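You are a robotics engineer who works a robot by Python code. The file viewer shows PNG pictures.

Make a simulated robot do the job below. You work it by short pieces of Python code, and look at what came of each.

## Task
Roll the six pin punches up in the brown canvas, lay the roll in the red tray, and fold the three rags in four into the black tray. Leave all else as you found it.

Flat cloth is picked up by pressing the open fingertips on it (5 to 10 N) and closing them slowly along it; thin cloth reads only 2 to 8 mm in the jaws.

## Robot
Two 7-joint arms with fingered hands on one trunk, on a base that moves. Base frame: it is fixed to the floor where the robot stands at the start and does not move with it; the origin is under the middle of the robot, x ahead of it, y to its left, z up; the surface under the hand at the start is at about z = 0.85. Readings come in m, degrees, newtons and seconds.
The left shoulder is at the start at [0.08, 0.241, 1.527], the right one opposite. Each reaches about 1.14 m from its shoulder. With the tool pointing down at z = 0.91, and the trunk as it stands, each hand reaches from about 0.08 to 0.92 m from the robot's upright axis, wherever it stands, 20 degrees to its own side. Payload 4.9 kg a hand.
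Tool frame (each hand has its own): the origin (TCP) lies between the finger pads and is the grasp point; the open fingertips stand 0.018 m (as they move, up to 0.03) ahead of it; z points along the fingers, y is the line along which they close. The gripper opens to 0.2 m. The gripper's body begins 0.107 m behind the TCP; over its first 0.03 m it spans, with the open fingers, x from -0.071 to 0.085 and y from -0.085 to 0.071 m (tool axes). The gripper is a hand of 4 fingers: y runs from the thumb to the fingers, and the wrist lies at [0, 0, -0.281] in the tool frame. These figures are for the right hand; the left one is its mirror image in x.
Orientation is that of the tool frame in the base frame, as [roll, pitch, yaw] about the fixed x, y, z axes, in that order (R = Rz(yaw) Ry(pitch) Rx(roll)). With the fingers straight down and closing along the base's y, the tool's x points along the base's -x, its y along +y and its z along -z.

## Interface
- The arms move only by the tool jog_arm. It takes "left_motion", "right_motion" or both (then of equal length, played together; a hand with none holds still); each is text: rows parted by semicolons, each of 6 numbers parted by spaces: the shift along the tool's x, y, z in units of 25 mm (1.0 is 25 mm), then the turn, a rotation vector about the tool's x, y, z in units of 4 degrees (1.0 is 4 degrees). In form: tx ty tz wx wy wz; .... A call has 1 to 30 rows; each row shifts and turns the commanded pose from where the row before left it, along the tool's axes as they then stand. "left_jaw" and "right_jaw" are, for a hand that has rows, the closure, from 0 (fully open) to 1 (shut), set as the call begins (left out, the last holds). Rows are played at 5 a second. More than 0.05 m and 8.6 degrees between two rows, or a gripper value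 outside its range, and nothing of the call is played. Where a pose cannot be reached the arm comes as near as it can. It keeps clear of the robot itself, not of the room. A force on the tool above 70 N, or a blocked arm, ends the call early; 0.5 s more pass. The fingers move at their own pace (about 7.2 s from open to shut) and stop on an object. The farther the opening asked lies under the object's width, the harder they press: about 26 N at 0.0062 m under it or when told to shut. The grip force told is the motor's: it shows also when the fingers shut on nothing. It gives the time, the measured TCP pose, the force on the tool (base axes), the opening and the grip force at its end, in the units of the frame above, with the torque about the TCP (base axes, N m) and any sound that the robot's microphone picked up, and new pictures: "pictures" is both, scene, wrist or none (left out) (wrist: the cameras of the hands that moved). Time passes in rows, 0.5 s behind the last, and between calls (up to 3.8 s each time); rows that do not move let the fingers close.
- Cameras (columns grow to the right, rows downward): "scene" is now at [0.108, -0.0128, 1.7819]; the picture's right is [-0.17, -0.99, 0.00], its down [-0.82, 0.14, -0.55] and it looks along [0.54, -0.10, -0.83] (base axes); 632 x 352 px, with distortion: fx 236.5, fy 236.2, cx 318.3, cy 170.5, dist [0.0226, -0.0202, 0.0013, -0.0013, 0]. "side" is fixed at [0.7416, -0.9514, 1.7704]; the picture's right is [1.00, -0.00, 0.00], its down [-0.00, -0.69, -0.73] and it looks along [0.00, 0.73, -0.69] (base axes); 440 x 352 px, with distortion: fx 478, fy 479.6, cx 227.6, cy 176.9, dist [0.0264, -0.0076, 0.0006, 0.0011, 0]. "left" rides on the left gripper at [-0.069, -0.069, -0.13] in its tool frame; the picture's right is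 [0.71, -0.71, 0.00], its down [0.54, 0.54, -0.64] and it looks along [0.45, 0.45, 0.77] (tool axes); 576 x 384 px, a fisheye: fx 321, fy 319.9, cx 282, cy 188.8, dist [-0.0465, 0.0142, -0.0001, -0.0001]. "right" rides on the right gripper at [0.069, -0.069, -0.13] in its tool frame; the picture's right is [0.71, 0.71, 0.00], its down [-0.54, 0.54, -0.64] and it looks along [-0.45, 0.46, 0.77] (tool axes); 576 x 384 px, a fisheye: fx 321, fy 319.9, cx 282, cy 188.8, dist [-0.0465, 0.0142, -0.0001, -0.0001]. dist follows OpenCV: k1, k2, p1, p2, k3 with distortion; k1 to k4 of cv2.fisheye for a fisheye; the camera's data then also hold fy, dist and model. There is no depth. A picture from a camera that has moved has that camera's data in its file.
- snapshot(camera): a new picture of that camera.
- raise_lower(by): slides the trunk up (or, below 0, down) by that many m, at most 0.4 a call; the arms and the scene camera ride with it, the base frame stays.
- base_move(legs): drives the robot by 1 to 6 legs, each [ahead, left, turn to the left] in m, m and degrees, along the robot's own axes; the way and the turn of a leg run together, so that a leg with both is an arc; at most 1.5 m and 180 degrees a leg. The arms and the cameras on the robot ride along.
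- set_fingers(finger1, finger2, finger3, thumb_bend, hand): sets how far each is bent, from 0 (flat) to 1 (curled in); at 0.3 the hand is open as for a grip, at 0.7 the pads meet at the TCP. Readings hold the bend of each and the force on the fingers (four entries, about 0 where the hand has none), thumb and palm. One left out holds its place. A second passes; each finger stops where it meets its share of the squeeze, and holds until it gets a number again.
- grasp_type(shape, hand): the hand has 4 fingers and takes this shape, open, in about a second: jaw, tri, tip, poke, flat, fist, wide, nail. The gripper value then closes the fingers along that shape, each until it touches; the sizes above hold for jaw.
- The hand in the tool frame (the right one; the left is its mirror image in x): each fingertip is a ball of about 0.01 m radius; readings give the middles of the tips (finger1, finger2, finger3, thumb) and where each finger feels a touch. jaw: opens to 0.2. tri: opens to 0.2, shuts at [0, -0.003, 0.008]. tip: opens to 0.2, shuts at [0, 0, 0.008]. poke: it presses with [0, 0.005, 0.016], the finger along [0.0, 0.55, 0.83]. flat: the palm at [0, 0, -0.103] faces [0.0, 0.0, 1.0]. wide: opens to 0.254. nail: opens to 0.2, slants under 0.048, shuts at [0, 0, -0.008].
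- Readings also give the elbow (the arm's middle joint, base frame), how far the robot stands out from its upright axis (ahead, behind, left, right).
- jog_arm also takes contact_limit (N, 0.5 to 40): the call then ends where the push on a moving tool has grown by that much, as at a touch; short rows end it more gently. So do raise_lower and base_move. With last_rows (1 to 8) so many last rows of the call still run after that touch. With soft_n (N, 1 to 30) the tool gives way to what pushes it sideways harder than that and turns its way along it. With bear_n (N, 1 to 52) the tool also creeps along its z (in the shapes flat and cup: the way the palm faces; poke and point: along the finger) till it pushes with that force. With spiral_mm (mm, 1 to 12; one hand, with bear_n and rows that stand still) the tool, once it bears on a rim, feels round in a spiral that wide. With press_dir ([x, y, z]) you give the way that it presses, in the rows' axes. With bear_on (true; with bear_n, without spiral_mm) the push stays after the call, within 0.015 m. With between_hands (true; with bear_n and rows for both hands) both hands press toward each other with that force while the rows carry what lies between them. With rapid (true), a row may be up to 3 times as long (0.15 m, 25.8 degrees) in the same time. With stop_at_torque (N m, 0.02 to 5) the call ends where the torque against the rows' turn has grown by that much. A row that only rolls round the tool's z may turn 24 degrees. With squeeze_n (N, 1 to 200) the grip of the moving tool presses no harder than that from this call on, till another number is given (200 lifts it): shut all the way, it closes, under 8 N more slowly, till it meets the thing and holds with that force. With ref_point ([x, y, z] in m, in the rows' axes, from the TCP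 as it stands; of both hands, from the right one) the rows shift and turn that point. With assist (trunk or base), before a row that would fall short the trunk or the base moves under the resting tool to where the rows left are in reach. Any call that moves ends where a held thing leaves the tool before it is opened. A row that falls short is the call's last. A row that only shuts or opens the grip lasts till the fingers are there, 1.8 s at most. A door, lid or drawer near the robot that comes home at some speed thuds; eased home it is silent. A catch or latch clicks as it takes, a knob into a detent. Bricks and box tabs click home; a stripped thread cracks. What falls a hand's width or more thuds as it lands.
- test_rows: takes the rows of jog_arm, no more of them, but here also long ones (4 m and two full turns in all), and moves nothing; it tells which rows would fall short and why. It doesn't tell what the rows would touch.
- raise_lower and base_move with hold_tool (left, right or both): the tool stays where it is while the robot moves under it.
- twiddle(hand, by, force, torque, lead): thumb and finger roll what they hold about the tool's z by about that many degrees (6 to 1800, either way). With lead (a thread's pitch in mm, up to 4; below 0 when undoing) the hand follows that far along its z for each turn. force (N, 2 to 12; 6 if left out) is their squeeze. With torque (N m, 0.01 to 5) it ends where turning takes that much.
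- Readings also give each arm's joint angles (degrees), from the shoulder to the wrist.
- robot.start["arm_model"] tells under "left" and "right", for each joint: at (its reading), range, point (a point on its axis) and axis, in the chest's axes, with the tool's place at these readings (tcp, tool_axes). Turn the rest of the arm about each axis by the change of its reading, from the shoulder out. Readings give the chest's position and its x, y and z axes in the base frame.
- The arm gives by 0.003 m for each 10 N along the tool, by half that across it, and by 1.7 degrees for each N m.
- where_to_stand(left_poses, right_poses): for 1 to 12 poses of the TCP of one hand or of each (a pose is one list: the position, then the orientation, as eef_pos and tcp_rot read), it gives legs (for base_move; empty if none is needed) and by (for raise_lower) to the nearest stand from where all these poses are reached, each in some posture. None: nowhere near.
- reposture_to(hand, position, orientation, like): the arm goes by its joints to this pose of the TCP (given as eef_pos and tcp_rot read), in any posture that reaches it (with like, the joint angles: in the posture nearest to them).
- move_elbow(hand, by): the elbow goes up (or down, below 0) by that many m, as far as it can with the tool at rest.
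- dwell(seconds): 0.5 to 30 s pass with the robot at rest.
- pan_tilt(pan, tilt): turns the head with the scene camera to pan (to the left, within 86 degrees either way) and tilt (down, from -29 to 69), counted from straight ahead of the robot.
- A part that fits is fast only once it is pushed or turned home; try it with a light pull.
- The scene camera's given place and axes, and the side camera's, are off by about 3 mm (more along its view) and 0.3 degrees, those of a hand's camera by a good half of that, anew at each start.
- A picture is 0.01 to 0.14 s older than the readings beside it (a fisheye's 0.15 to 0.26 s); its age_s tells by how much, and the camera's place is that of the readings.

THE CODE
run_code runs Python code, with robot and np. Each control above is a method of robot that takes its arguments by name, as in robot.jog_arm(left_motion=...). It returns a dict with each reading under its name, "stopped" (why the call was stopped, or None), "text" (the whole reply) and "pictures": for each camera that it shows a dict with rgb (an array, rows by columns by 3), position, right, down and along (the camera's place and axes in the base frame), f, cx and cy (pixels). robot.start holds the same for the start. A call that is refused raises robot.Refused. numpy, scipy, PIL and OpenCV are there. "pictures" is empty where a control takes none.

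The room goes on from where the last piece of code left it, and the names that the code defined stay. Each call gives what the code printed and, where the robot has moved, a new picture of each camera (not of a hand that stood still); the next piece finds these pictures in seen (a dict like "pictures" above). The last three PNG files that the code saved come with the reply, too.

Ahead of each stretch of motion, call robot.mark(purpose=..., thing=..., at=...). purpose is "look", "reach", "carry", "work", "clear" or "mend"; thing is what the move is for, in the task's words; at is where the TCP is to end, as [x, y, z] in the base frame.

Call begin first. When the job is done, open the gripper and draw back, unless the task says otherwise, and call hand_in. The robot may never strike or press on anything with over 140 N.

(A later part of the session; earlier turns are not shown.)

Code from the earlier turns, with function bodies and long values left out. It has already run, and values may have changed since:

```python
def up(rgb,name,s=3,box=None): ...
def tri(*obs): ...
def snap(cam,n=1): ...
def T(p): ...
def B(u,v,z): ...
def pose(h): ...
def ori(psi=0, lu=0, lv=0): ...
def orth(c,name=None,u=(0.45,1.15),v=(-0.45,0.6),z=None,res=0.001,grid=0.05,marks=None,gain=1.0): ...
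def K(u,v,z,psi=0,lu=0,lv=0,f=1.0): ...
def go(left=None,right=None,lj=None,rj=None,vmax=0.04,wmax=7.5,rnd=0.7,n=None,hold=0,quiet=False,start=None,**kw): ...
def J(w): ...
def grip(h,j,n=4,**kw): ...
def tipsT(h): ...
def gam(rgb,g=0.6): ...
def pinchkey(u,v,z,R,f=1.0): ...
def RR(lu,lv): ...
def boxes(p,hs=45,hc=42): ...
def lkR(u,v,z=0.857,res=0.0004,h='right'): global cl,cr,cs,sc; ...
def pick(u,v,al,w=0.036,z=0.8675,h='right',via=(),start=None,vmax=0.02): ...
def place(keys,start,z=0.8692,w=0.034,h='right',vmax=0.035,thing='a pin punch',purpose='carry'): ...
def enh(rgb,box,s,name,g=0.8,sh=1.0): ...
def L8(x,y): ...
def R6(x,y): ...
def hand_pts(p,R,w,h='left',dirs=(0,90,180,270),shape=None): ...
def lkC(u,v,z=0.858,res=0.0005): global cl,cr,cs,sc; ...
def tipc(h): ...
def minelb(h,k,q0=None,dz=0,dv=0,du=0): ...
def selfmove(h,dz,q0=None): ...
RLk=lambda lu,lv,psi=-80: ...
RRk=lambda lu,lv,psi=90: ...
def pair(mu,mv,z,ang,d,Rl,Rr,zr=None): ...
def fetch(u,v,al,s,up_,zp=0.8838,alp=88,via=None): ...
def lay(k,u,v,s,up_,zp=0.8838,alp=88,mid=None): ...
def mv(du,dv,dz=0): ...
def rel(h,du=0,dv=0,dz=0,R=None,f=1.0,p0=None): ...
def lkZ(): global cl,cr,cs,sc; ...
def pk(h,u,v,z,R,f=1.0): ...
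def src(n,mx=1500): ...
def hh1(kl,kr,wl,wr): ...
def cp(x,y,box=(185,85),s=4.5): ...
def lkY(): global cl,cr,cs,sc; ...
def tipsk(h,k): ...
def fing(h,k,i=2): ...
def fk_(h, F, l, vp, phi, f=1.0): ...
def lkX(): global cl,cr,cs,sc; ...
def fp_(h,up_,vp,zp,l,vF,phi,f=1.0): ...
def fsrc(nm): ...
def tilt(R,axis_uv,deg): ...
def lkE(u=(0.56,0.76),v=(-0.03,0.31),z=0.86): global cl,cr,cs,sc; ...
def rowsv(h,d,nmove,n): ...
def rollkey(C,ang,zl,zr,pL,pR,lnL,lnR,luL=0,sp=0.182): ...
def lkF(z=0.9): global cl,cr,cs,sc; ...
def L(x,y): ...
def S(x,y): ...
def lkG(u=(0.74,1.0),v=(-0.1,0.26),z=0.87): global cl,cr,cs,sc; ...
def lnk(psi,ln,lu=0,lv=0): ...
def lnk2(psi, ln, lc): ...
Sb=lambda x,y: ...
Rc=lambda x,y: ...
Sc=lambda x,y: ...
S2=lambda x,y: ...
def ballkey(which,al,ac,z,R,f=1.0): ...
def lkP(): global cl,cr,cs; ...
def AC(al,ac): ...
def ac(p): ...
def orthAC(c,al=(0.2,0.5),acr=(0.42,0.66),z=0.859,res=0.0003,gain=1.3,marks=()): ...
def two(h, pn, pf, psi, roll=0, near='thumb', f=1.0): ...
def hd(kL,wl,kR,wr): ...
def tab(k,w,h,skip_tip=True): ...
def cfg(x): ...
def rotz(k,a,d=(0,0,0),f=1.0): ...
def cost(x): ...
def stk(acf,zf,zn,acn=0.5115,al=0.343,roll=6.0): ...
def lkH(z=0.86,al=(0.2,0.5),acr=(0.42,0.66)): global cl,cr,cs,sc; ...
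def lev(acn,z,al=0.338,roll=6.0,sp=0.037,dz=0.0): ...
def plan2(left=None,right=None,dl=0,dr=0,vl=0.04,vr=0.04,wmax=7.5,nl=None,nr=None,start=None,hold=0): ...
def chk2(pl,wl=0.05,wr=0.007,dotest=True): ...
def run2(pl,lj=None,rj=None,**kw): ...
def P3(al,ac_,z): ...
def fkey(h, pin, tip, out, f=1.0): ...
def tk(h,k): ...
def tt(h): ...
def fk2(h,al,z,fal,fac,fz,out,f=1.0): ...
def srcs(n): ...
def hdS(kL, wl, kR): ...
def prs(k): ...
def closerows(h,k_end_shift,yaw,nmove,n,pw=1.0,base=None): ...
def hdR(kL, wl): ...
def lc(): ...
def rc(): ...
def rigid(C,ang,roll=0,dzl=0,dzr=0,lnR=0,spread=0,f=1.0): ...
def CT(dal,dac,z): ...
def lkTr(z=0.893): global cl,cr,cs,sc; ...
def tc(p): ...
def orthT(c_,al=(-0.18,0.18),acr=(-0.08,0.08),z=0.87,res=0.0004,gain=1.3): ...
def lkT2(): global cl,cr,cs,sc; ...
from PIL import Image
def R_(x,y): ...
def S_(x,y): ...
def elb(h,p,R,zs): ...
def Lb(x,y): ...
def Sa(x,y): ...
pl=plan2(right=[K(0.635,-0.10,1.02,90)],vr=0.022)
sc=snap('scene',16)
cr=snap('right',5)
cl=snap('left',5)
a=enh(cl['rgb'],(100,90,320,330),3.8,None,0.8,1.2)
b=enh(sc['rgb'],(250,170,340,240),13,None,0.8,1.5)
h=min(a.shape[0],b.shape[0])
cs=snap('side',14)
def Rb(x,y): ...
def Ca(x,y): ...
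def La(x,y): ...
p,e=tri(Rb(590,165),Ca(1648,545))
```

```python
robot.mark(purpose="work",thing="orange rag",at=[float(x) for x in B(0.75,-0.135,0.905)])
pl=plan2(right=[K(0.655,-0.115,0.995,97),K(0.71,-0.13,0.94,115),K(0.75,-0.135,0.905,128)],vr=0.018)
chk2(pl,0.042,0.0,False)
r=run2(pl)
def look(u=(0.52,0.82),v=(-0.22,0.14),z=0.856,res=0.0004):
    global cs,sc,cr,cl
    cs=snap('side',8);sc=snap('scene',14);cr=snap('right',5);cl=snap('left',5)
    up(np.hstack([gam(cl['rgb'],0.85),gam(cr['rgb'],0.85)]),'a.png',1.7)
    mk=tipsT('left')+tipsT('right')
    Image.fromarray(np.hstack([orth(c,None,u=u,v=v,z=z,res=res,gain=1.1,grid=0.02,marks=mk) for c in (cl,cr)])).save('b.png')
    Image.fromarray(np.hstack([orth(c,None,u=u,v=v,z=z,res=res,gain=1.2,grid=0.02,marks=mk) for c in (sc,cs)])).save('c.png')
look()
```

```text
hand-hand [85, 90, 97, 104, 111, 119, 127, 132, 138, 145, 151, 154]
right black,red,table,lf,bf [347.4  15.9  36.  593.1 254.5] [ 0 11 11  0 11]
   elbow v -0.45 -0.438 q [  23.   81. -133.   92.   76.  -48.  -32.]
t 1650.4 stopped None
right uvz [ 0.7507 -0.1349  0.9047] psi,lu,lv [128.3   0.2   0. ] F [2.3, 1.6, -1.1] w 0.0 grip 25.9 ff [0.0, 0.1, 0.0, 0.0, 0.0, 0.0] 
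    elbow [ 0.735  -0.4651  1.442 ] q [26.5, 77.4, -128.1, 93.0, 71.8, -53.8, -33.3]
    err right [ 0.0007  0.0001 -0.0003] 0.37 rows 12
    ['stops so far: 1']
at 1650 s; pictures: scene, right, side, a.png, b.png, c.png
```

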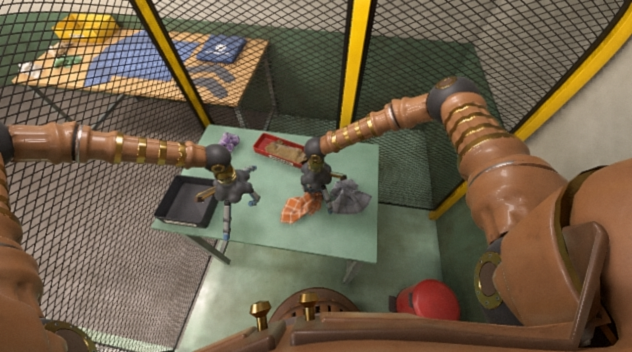

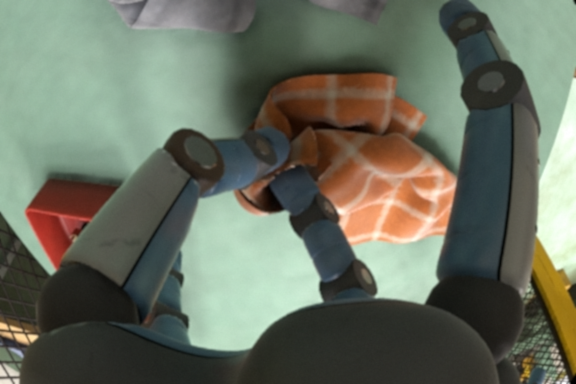

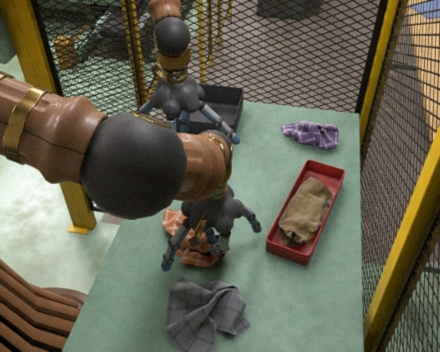

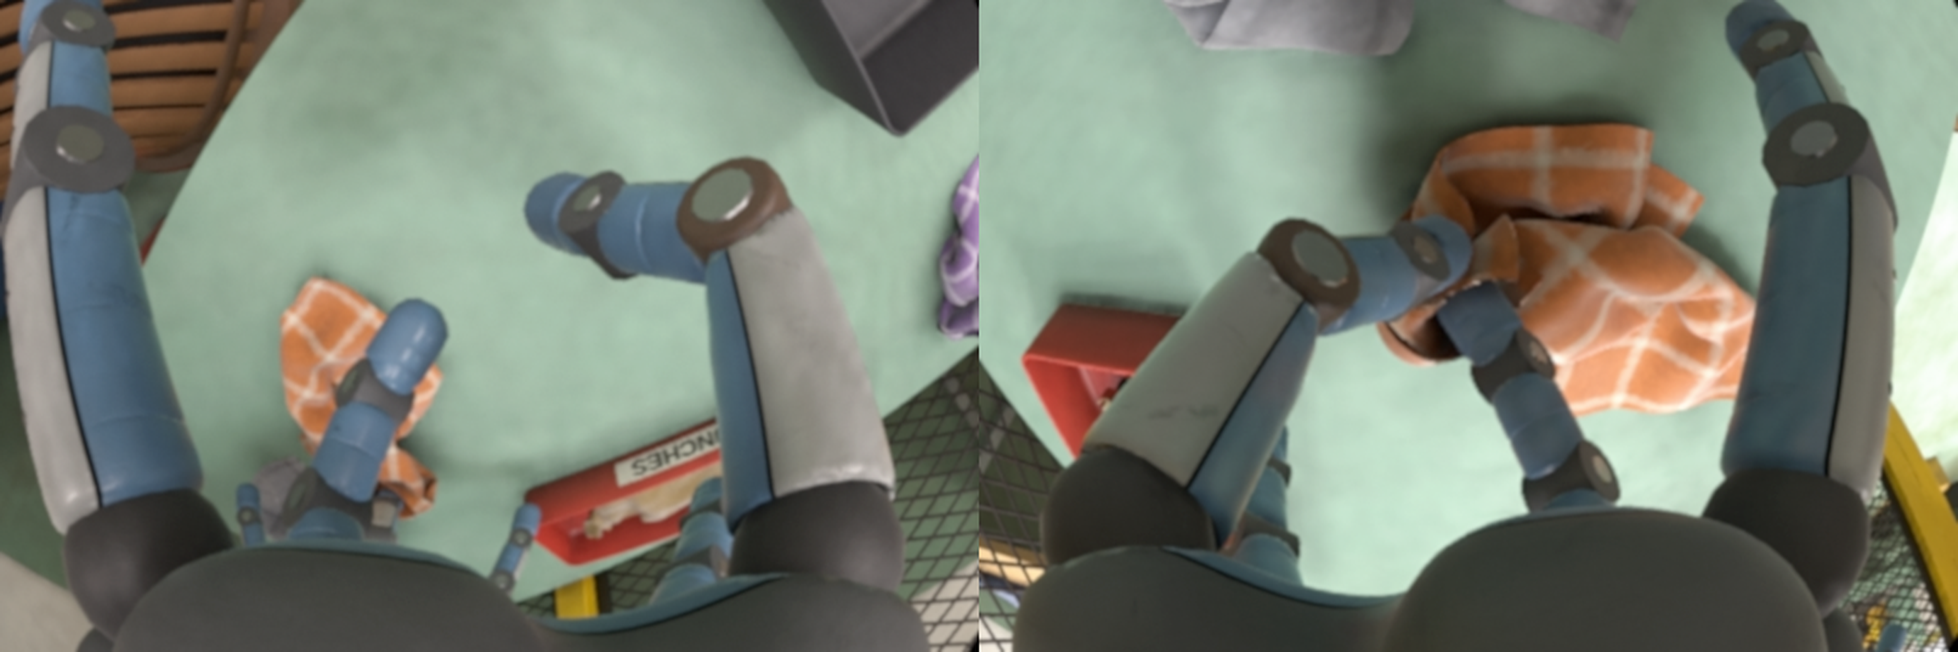

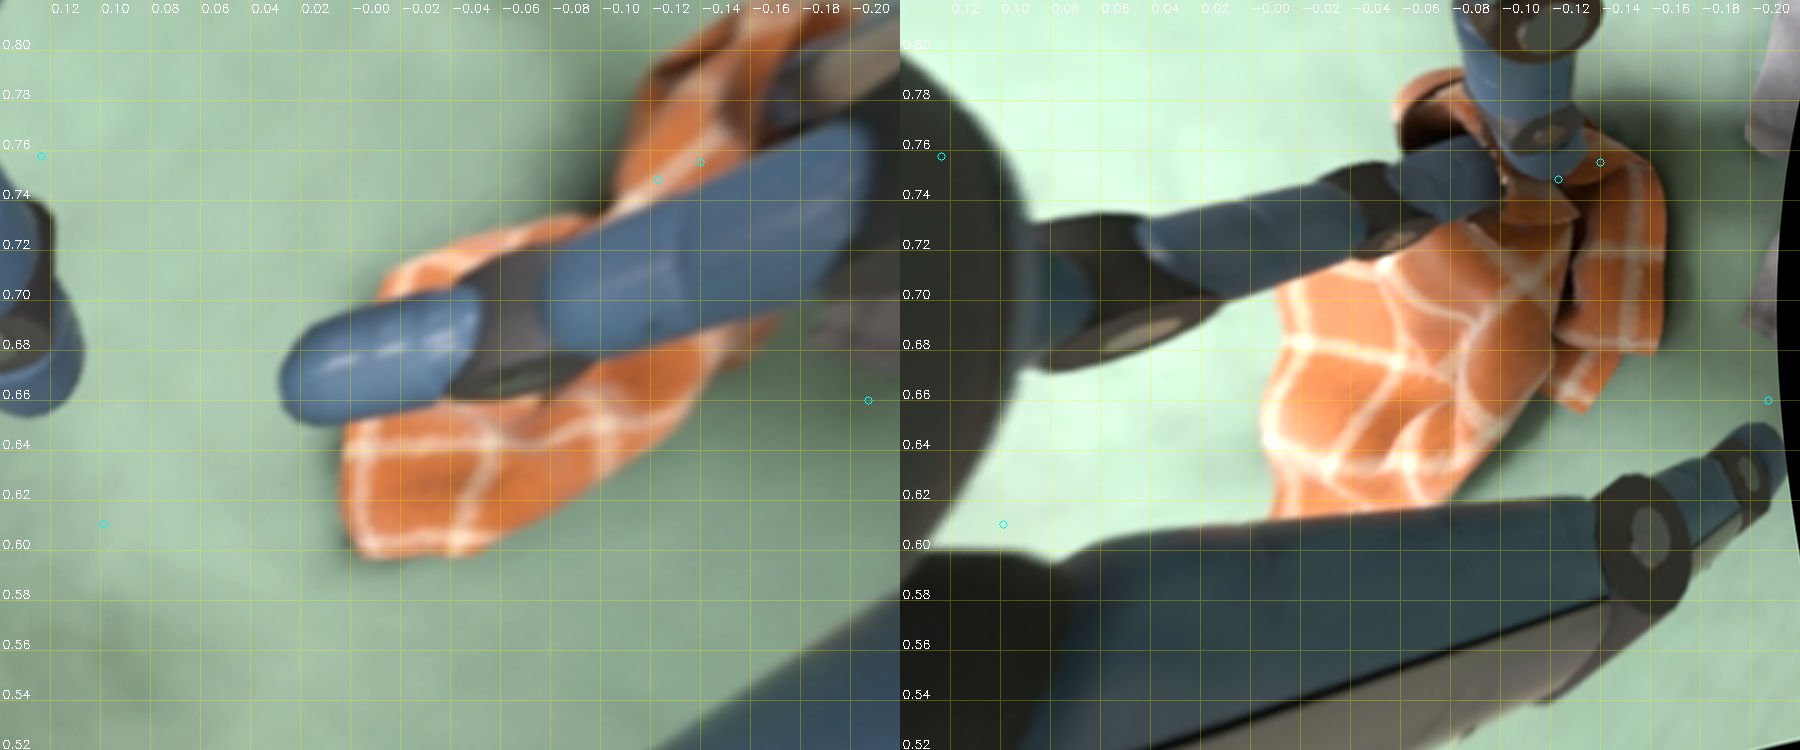

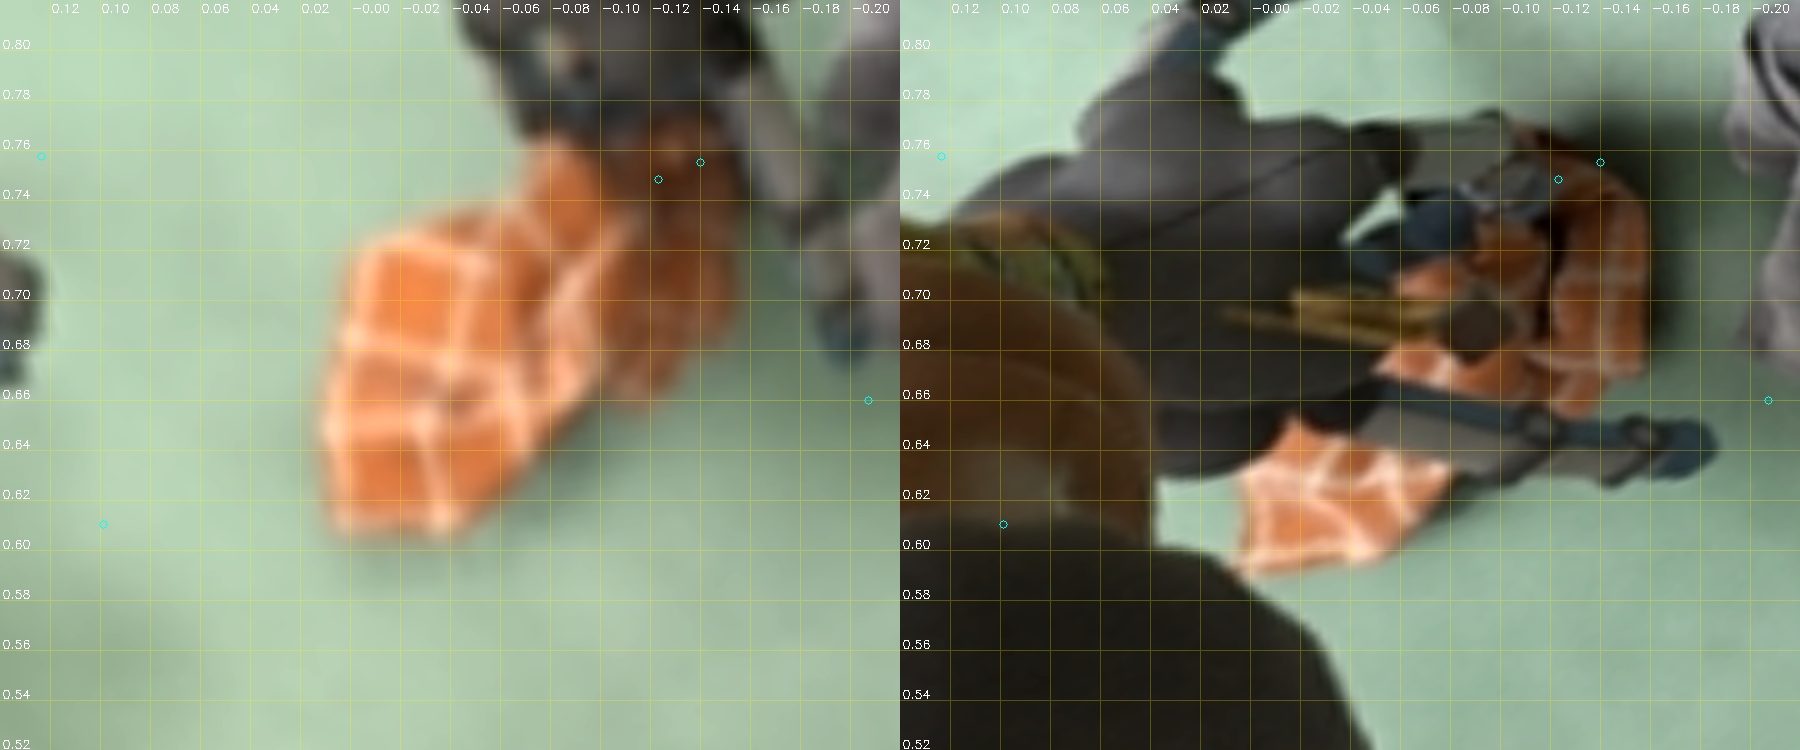

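```python
RC=ori(-188)
robot.mark(purpose="reach",thing="orange rag",at=[float(x) for x in B(0.637,-0.012,0.868)])
pl=plan2(left=[K(0.615,0.05,0.965,-150),pinchkey(0.635,-0.008,0.915,RC)],vl=0.03)
chk2(pl,0.042,0.0,True)
print(hd(pinchkey(0.637,-0.012,0.86,RC),0.042,pose('right'),0.0),hd(pinchkey(0.637,-0.012,0.86,RC),0.0,pose('right'),0.0))
```

```text
hand-hand [153, 152, 130, 106, 81, 54, 30, 11, 7, 19, 36, 49, 48, 48, 41]
left black,red,table,lf,bf [114.2 166.1  64.4 342.8 362.4] [ 9  4 14  0  0]
   elbow v 0.25 0.389 q [  16.   88. -140.  103.   72.  -43. -110.]
every row is in reach
0.04023816071490513 0.04023816071490513
at 1650 s; pictures: scene, side
```

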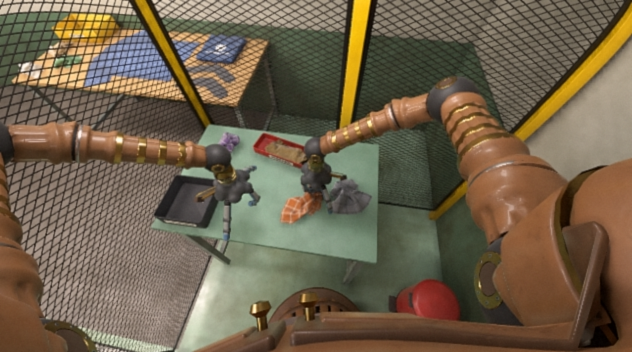

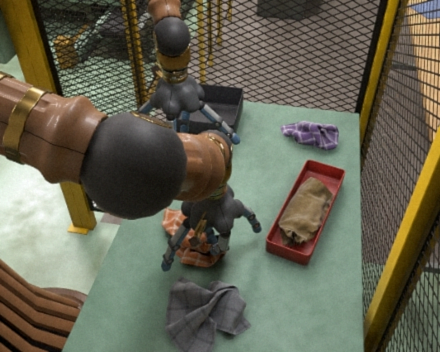

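```python
pl=plan2(left=[K(0.612,0.095,0.972,-162),pinchkey(0.635,-0.008,0.915,RC)],vl=0.03)
chk2(pl,0.042,0.0,False)
r=run2(pl,J(0.041))
look(u=(0.56,0.76),v=(-0.19,0.06),res=0.00027)
```

```text
hand-hand [155, 158, 142, 122, 102, 84, 66, 54, 47, 46, 46, 54, 63, 53, 41]
left black,red,table,lf,bf [ 74.6 174.7  64.4 325.3 362.5] [ 9  3 14  9  0]
   elbow v 0.252 0.39 q [  16.   87. -139.  103.   72.  -43. -110.]
t 1654.4 stopped None
left uvz [ 0.6347 -0.0071  0.9226] psi,lu,lv [172.1   0.   -0.4] F [0.9, -1.4, -0.3] w 0.0406 grip 0.1 ff [0.1, 0.0, 0.0, 0.1, 0.1, 0.0] 
    elbow [0.5002 0.2901 1.462 ] q [23.5, 79.9, -131.0, 103.7, 66.1, -54.5, -114.1]
    err left [-0.0003  0.0009 -0.0004] 0.42 rows 15
    ['stops so far: 1']
at 1654 s; pictures: scene, left, side, a.png, b.png, c.png
```

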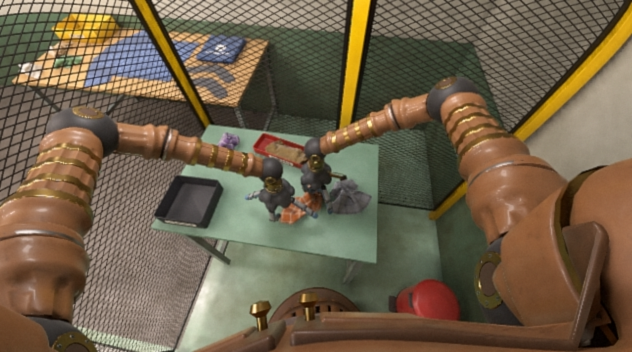

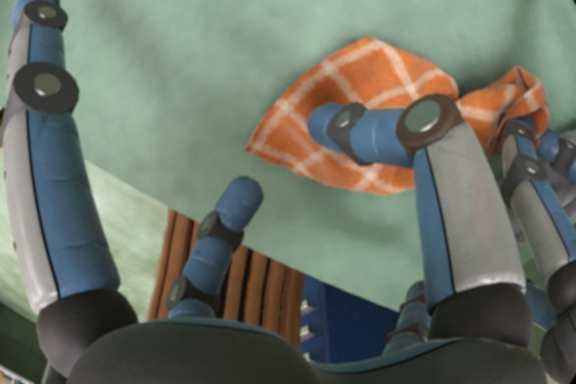

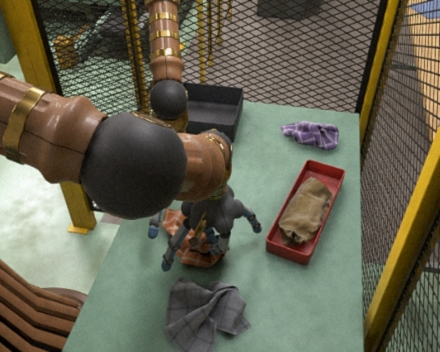

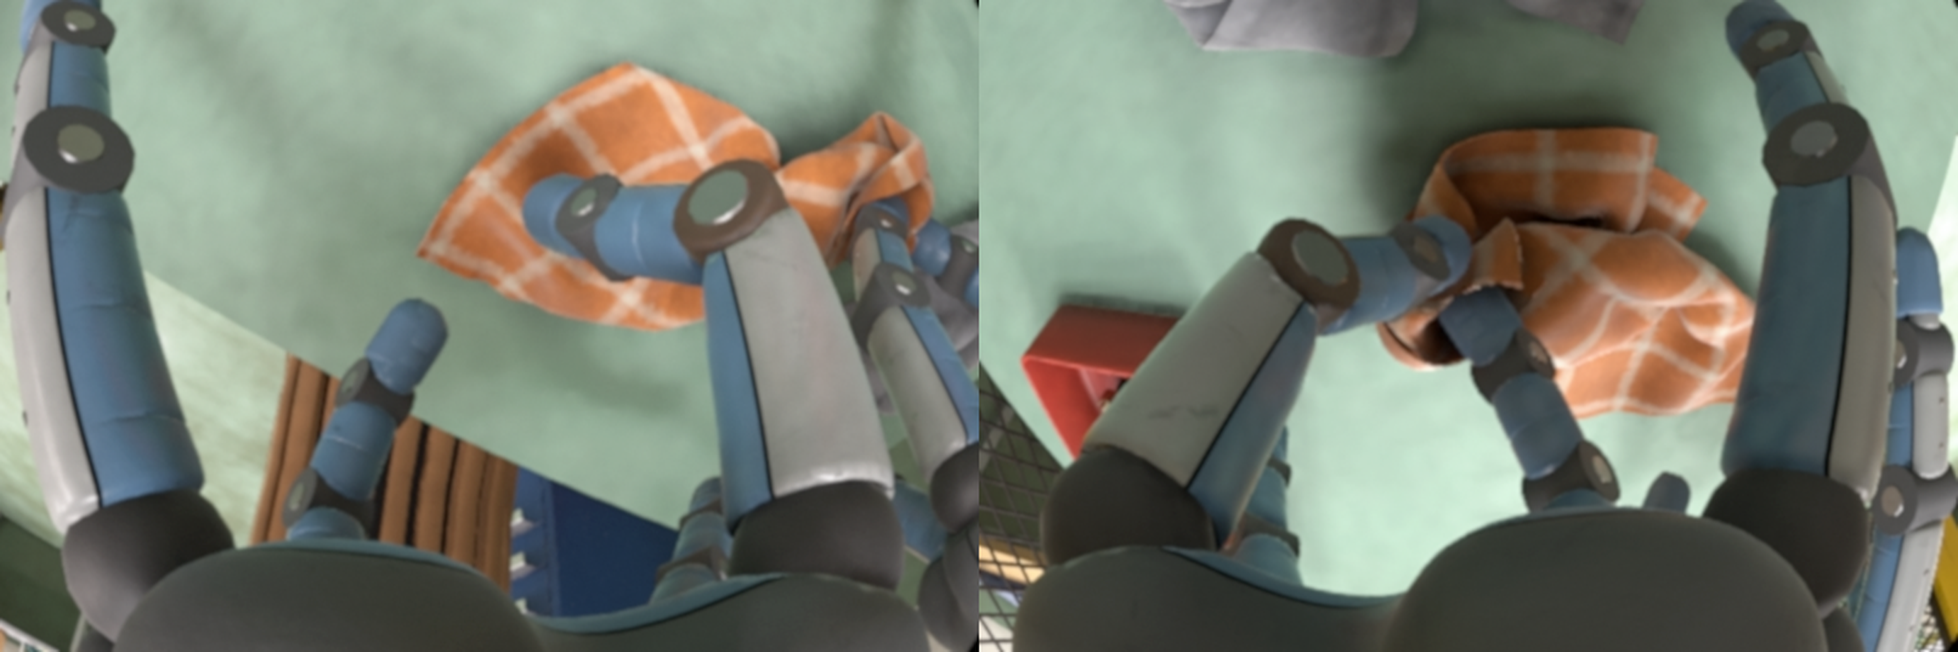

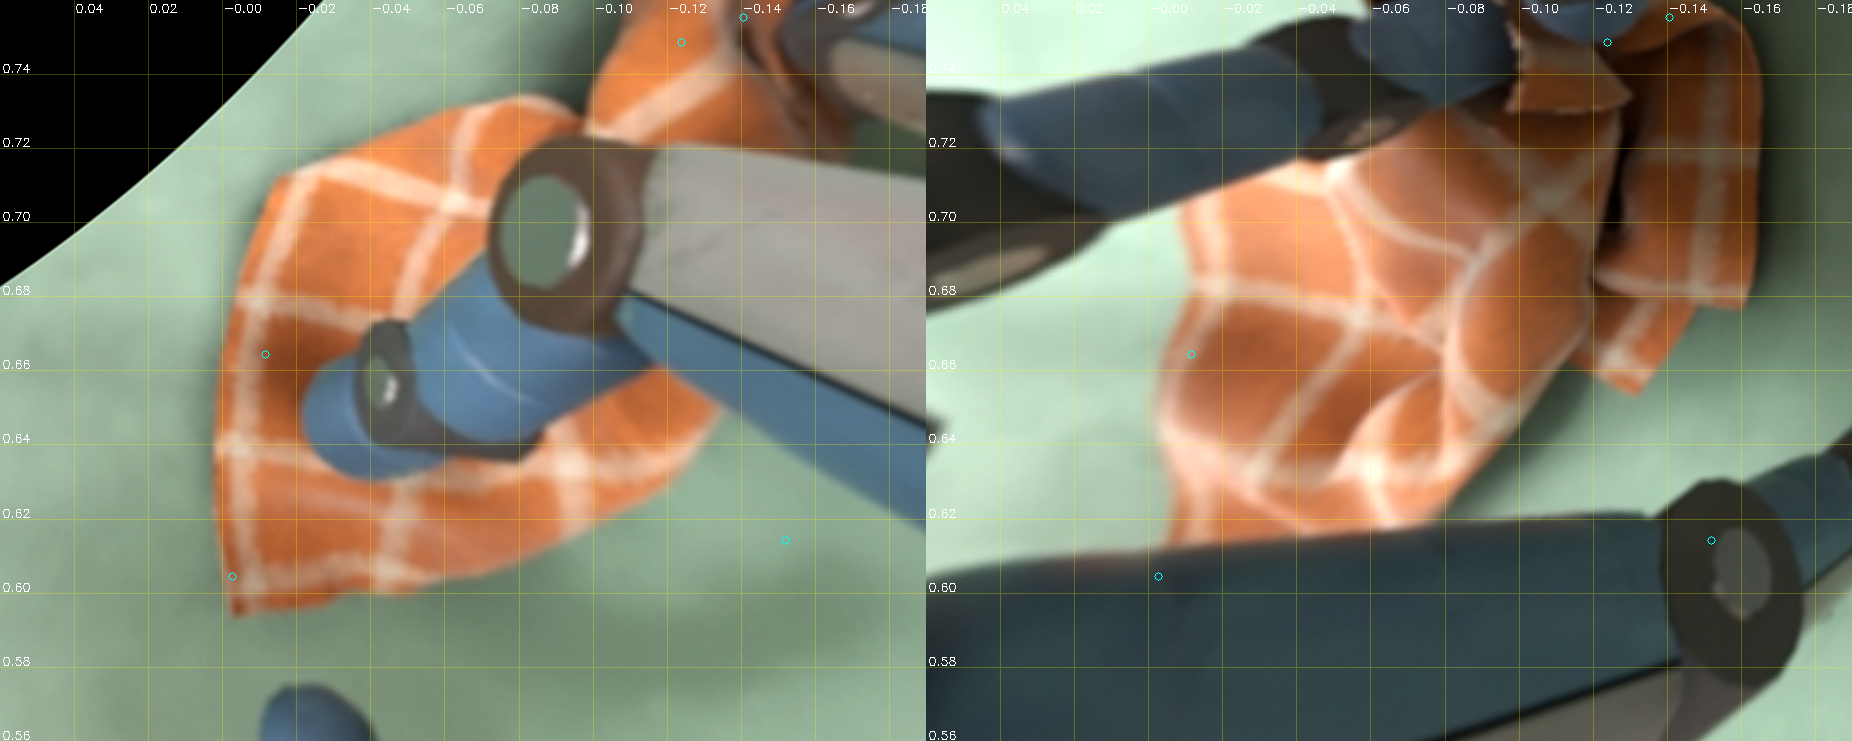

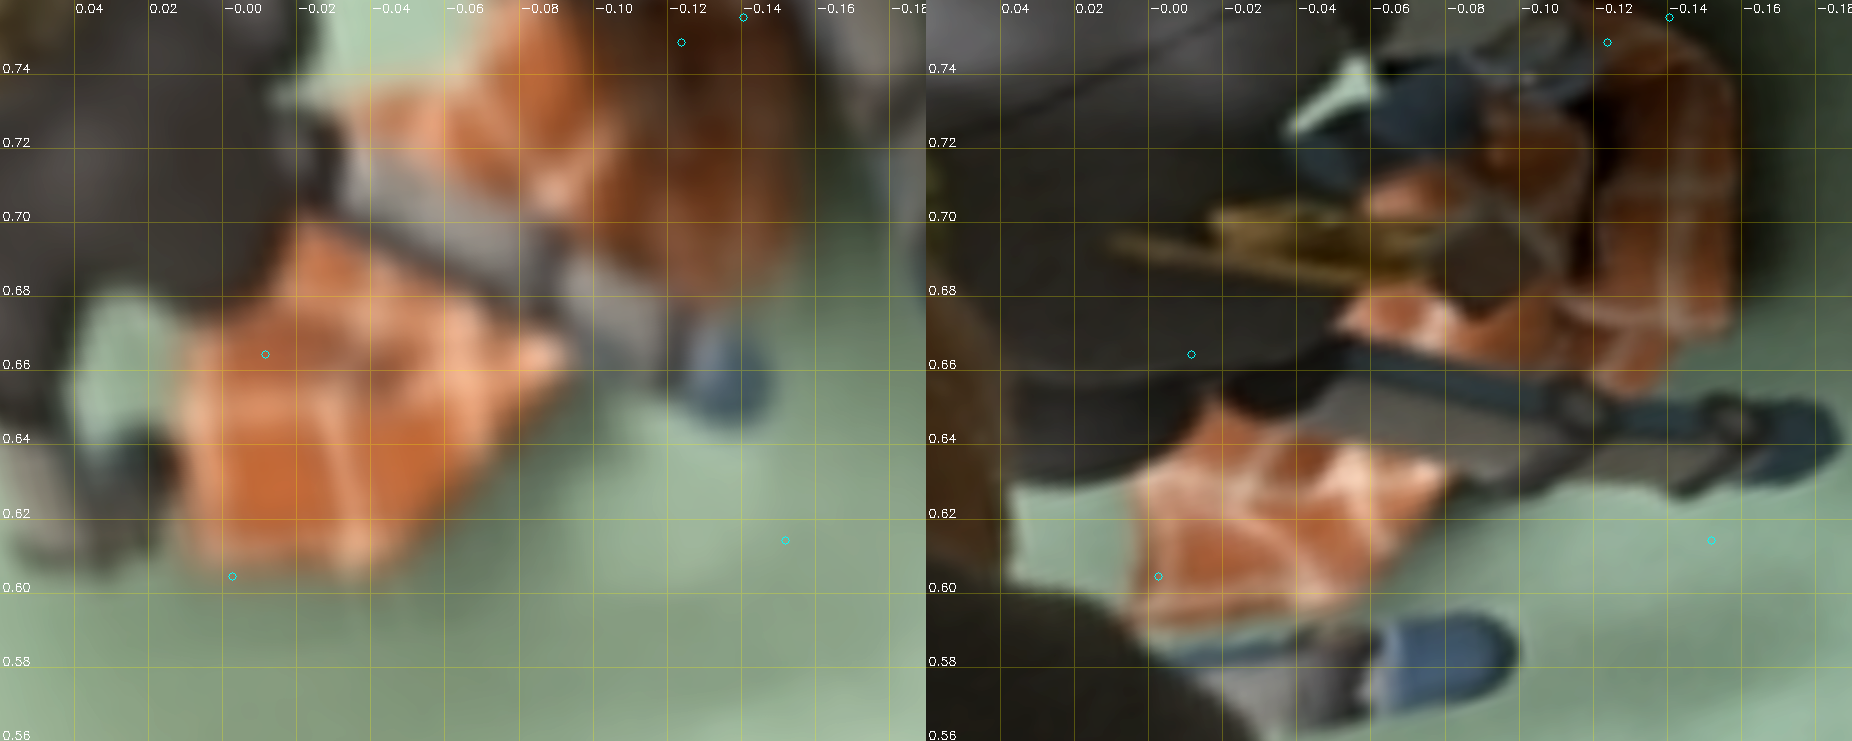

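```python
RC=ori(173)
r=go(left=[pinchkey(0.639,-0.0135,0.885,RC),pinchkey(0.639,-0.014,0.8597,RC,0.5)],vmax=0.02,hold=1)
print(tipsT('left'))
c0=snap('left',3)
r=grip('left',1.0,10,bear_n=8)
cl=snap('left',4);up(np.hstack([gam(c0['rgb'],0.9),gam(cl['rgb'],0.9)]),'a.png',1.7)
```

```text
t 1655.9 stopped None
left uvz [ 0.6387 -0.0141  0.8698] psi,lu,lv [173.    0.2   0.2] F [-0.9, -0.1, 6.2] w 0.0413 grip 0.0 ff [0.0, 0.0, 0.0, 0.0, 0.0, 0.0] 
    elbow [0.4869 0.2796 1.405 ] q [23.8, 72.5, -130.0, 96.7, 63.1, -54.8, -117.1]
    err left [-0.0003 -0.0001  0.0021] 0.28 rows 7
    ["left joints allow a turn about the tool's z of: [60.0, -350.0]", 'stops so far: 1']
[array([0.6562, 0.1298, 0.8814]), array([ 0.6085, -0.0102,  0.8621]), array([ 0.6205, -0.1591,  0.8834]), array([ 0.6674, -0.0178,  0.8617])]
t 1660.3 stopped None
left uvz [ 0.6399 -0.0144  0.8705] psi,lu,lv [173.1   0.1   0.2] F [0.0, -0.7, 8.0] w 0.0 grip 26.1 ff [0.1, 0.0, 0.1, 0.0, 0.1, 0.0] 
    elbow [0.4869 0.2796 1.406 ] q [23.8, 72.6, -129.9, 96.7, 63.1, -54.9, -117.0]
   tips [[-0.1195, -0.0006, 0.0049], [-0.0003, 0.0106, 0.008], [0.1163, -0.0003, 0.0062], [-0.0007, -0.0085, 0.0079]]
at 1660 s; pictures: scene, left, side, a.png
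```

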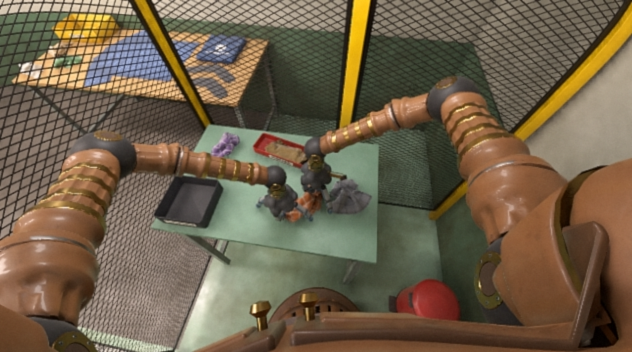

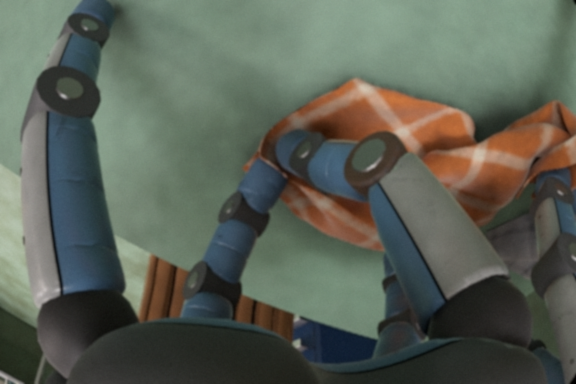

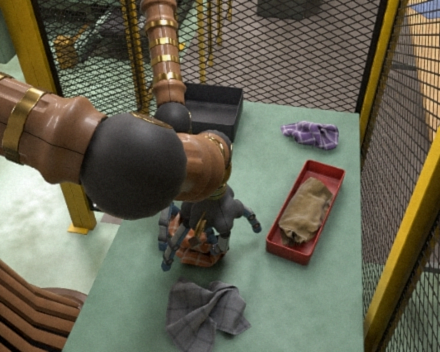

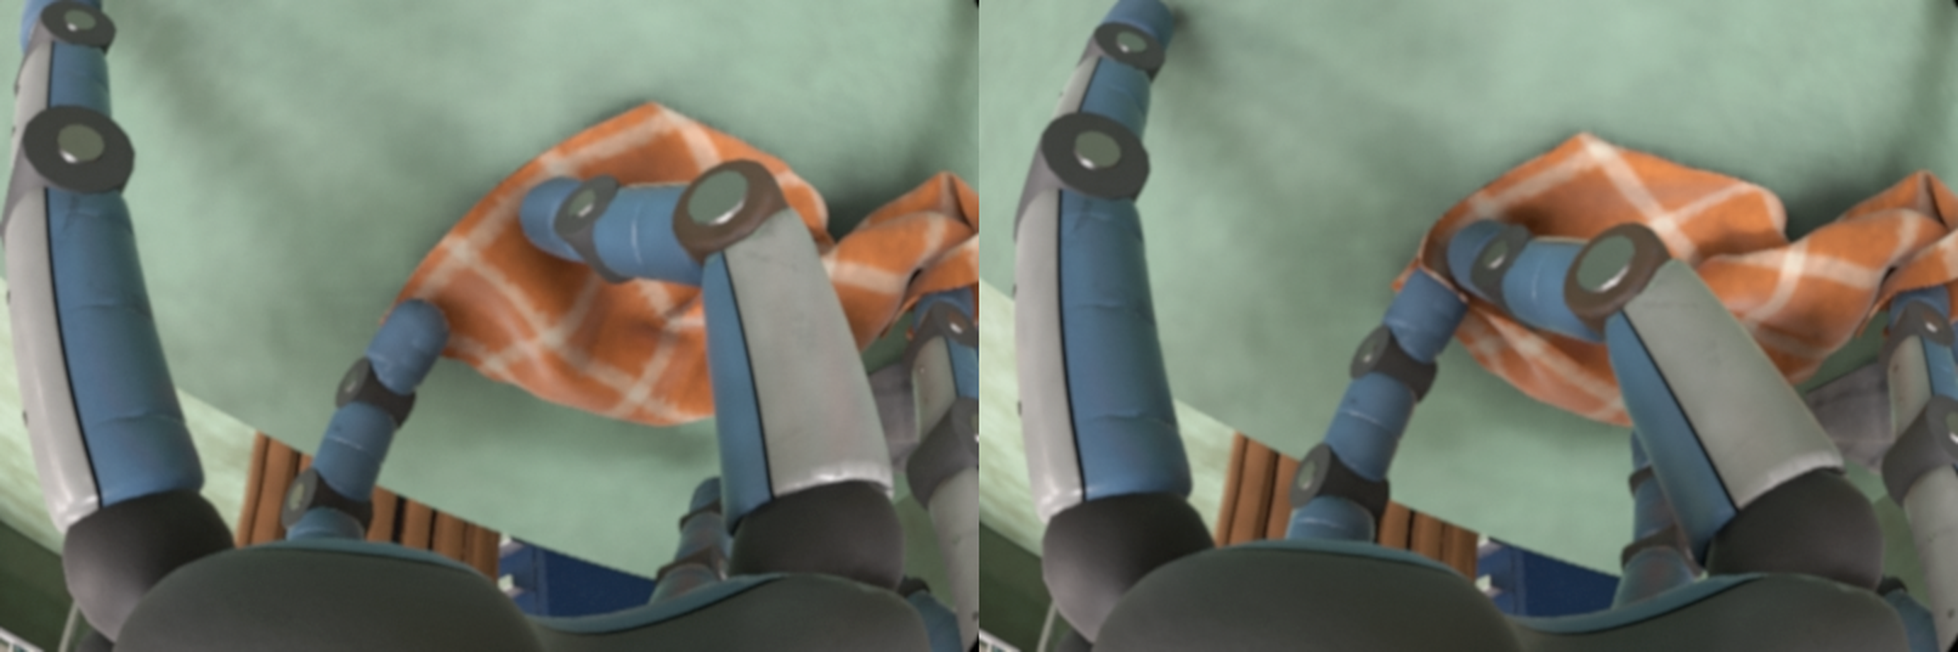

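```python
robot.mark(purpose="clear",thing="orange rag",at=[float(x) for x in B(0.772,-0.122,0.897)])
pl=plan2(left=[K(0.64,0.008,0.887,173)],right=[K(0.772,-0.122,0.897,163)],vl=0.012,vr=0.02)
chk2(pl,0.0,0.0,False)
r=run2(pl)
robot.mark(purpose="reach",thing="orange rag",at=[float(x) for x in B(0.725,-0.15,0.868)])
pl=plan2(right=[K(0.772,-0.124,0.925,165),K(0.735,-0.15,0.94,172)],dr=5,vr=0.018)
chk2(pl,0.0,0.041,False)
r=run2(pl,None,J(0.041))
look(u=(0.60,0.84),v=(-0.22,0.03),res=0.00027)
```

```text
hand-hand [42, 47, 54, 57, 60, 62, 63]
left black,red,table,lf,bf [125.6 166.6   3.8 401.6 391. ] [3 0 0 3 0]
   elbow v 0.281 0.296 q [  26.   75. -130.   98.   65.  -55. -119.]
right black,red,table,lf,bf [278.5  16.7  28.  536.9 256.2] [6 0 6 6 0]
   elbow v -0.461 -0.435 q [  22.   78. -130.   87.   78.  -50.  -72.]
t 1663.0 stopped None
left uvz [0.6387 0.0081 0.8842] psi,lu,lv [173.1   0.2   0.1] F [0.0, -1.8, -0.3] w 0.0 grip 26.5 ff [0.0, 0.0, 0.0, 0.0, 0.0, 0.0] 
    elbow [0.4795 0.2975 1.42  ] q [26.2, 74.5, -130.3, 98.7, 64.0, -54.8, -118.5]
right uvz [ 0.7714 -0.1218  0.8969] psi,lu,lv [162.8  -0.4  -0.1] F [-0.5, 1.7, -1.2] w 0.0 grip 26.1 ff [0.0, 0.0, 0.0, 0.1, 0.0, 0.0] 
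    elbow [ 0.7349 -0.4478  1.438 ] q [24.3, 76.7, -127.7, 88.3, 73.7, -52.9, -70.4]
    err left [-0.0013  0.0001 -0.0028] 0.24 rows 7
    err right [-0.0006  0.0002 -0.0001] 0.49 rows 7
    ['stops so far: 1']
hand-hand [53, 53, 53, 53, 53, 53, 53, 51, 48, 44, 37]
right black,red,table,lf,bf [277.9  52.9  38.  536.9 279.5] [6 0 0 0 5]
   elbow v -0.478 -0.445 q [  28.   82. -129.   99.   72.  -54.  -74.]
t 1666.2 stopped None
right uvz [ 0.735  -0.15    0.9406] psi,lu,lv [171.9   0.2  -0.1] F [1.7, 1.0, -2.0] w 0.0406 grip 0.0 ff [0.0, 0.0, 0.0, 0.0, 0.1, 0.0] 
    elbow [ 0.742  -0.4811  1.477 ] q [28.4, 82.0, -129.0, 100.5, 71.9, -53.9, -72.8]
    err right [-0.     -0.      0.0006] 0.24 rows 11
    ['stops so far: 1']
at 1666 s; pictures: scene, right, left, side, a.png, b.png, c.png
```

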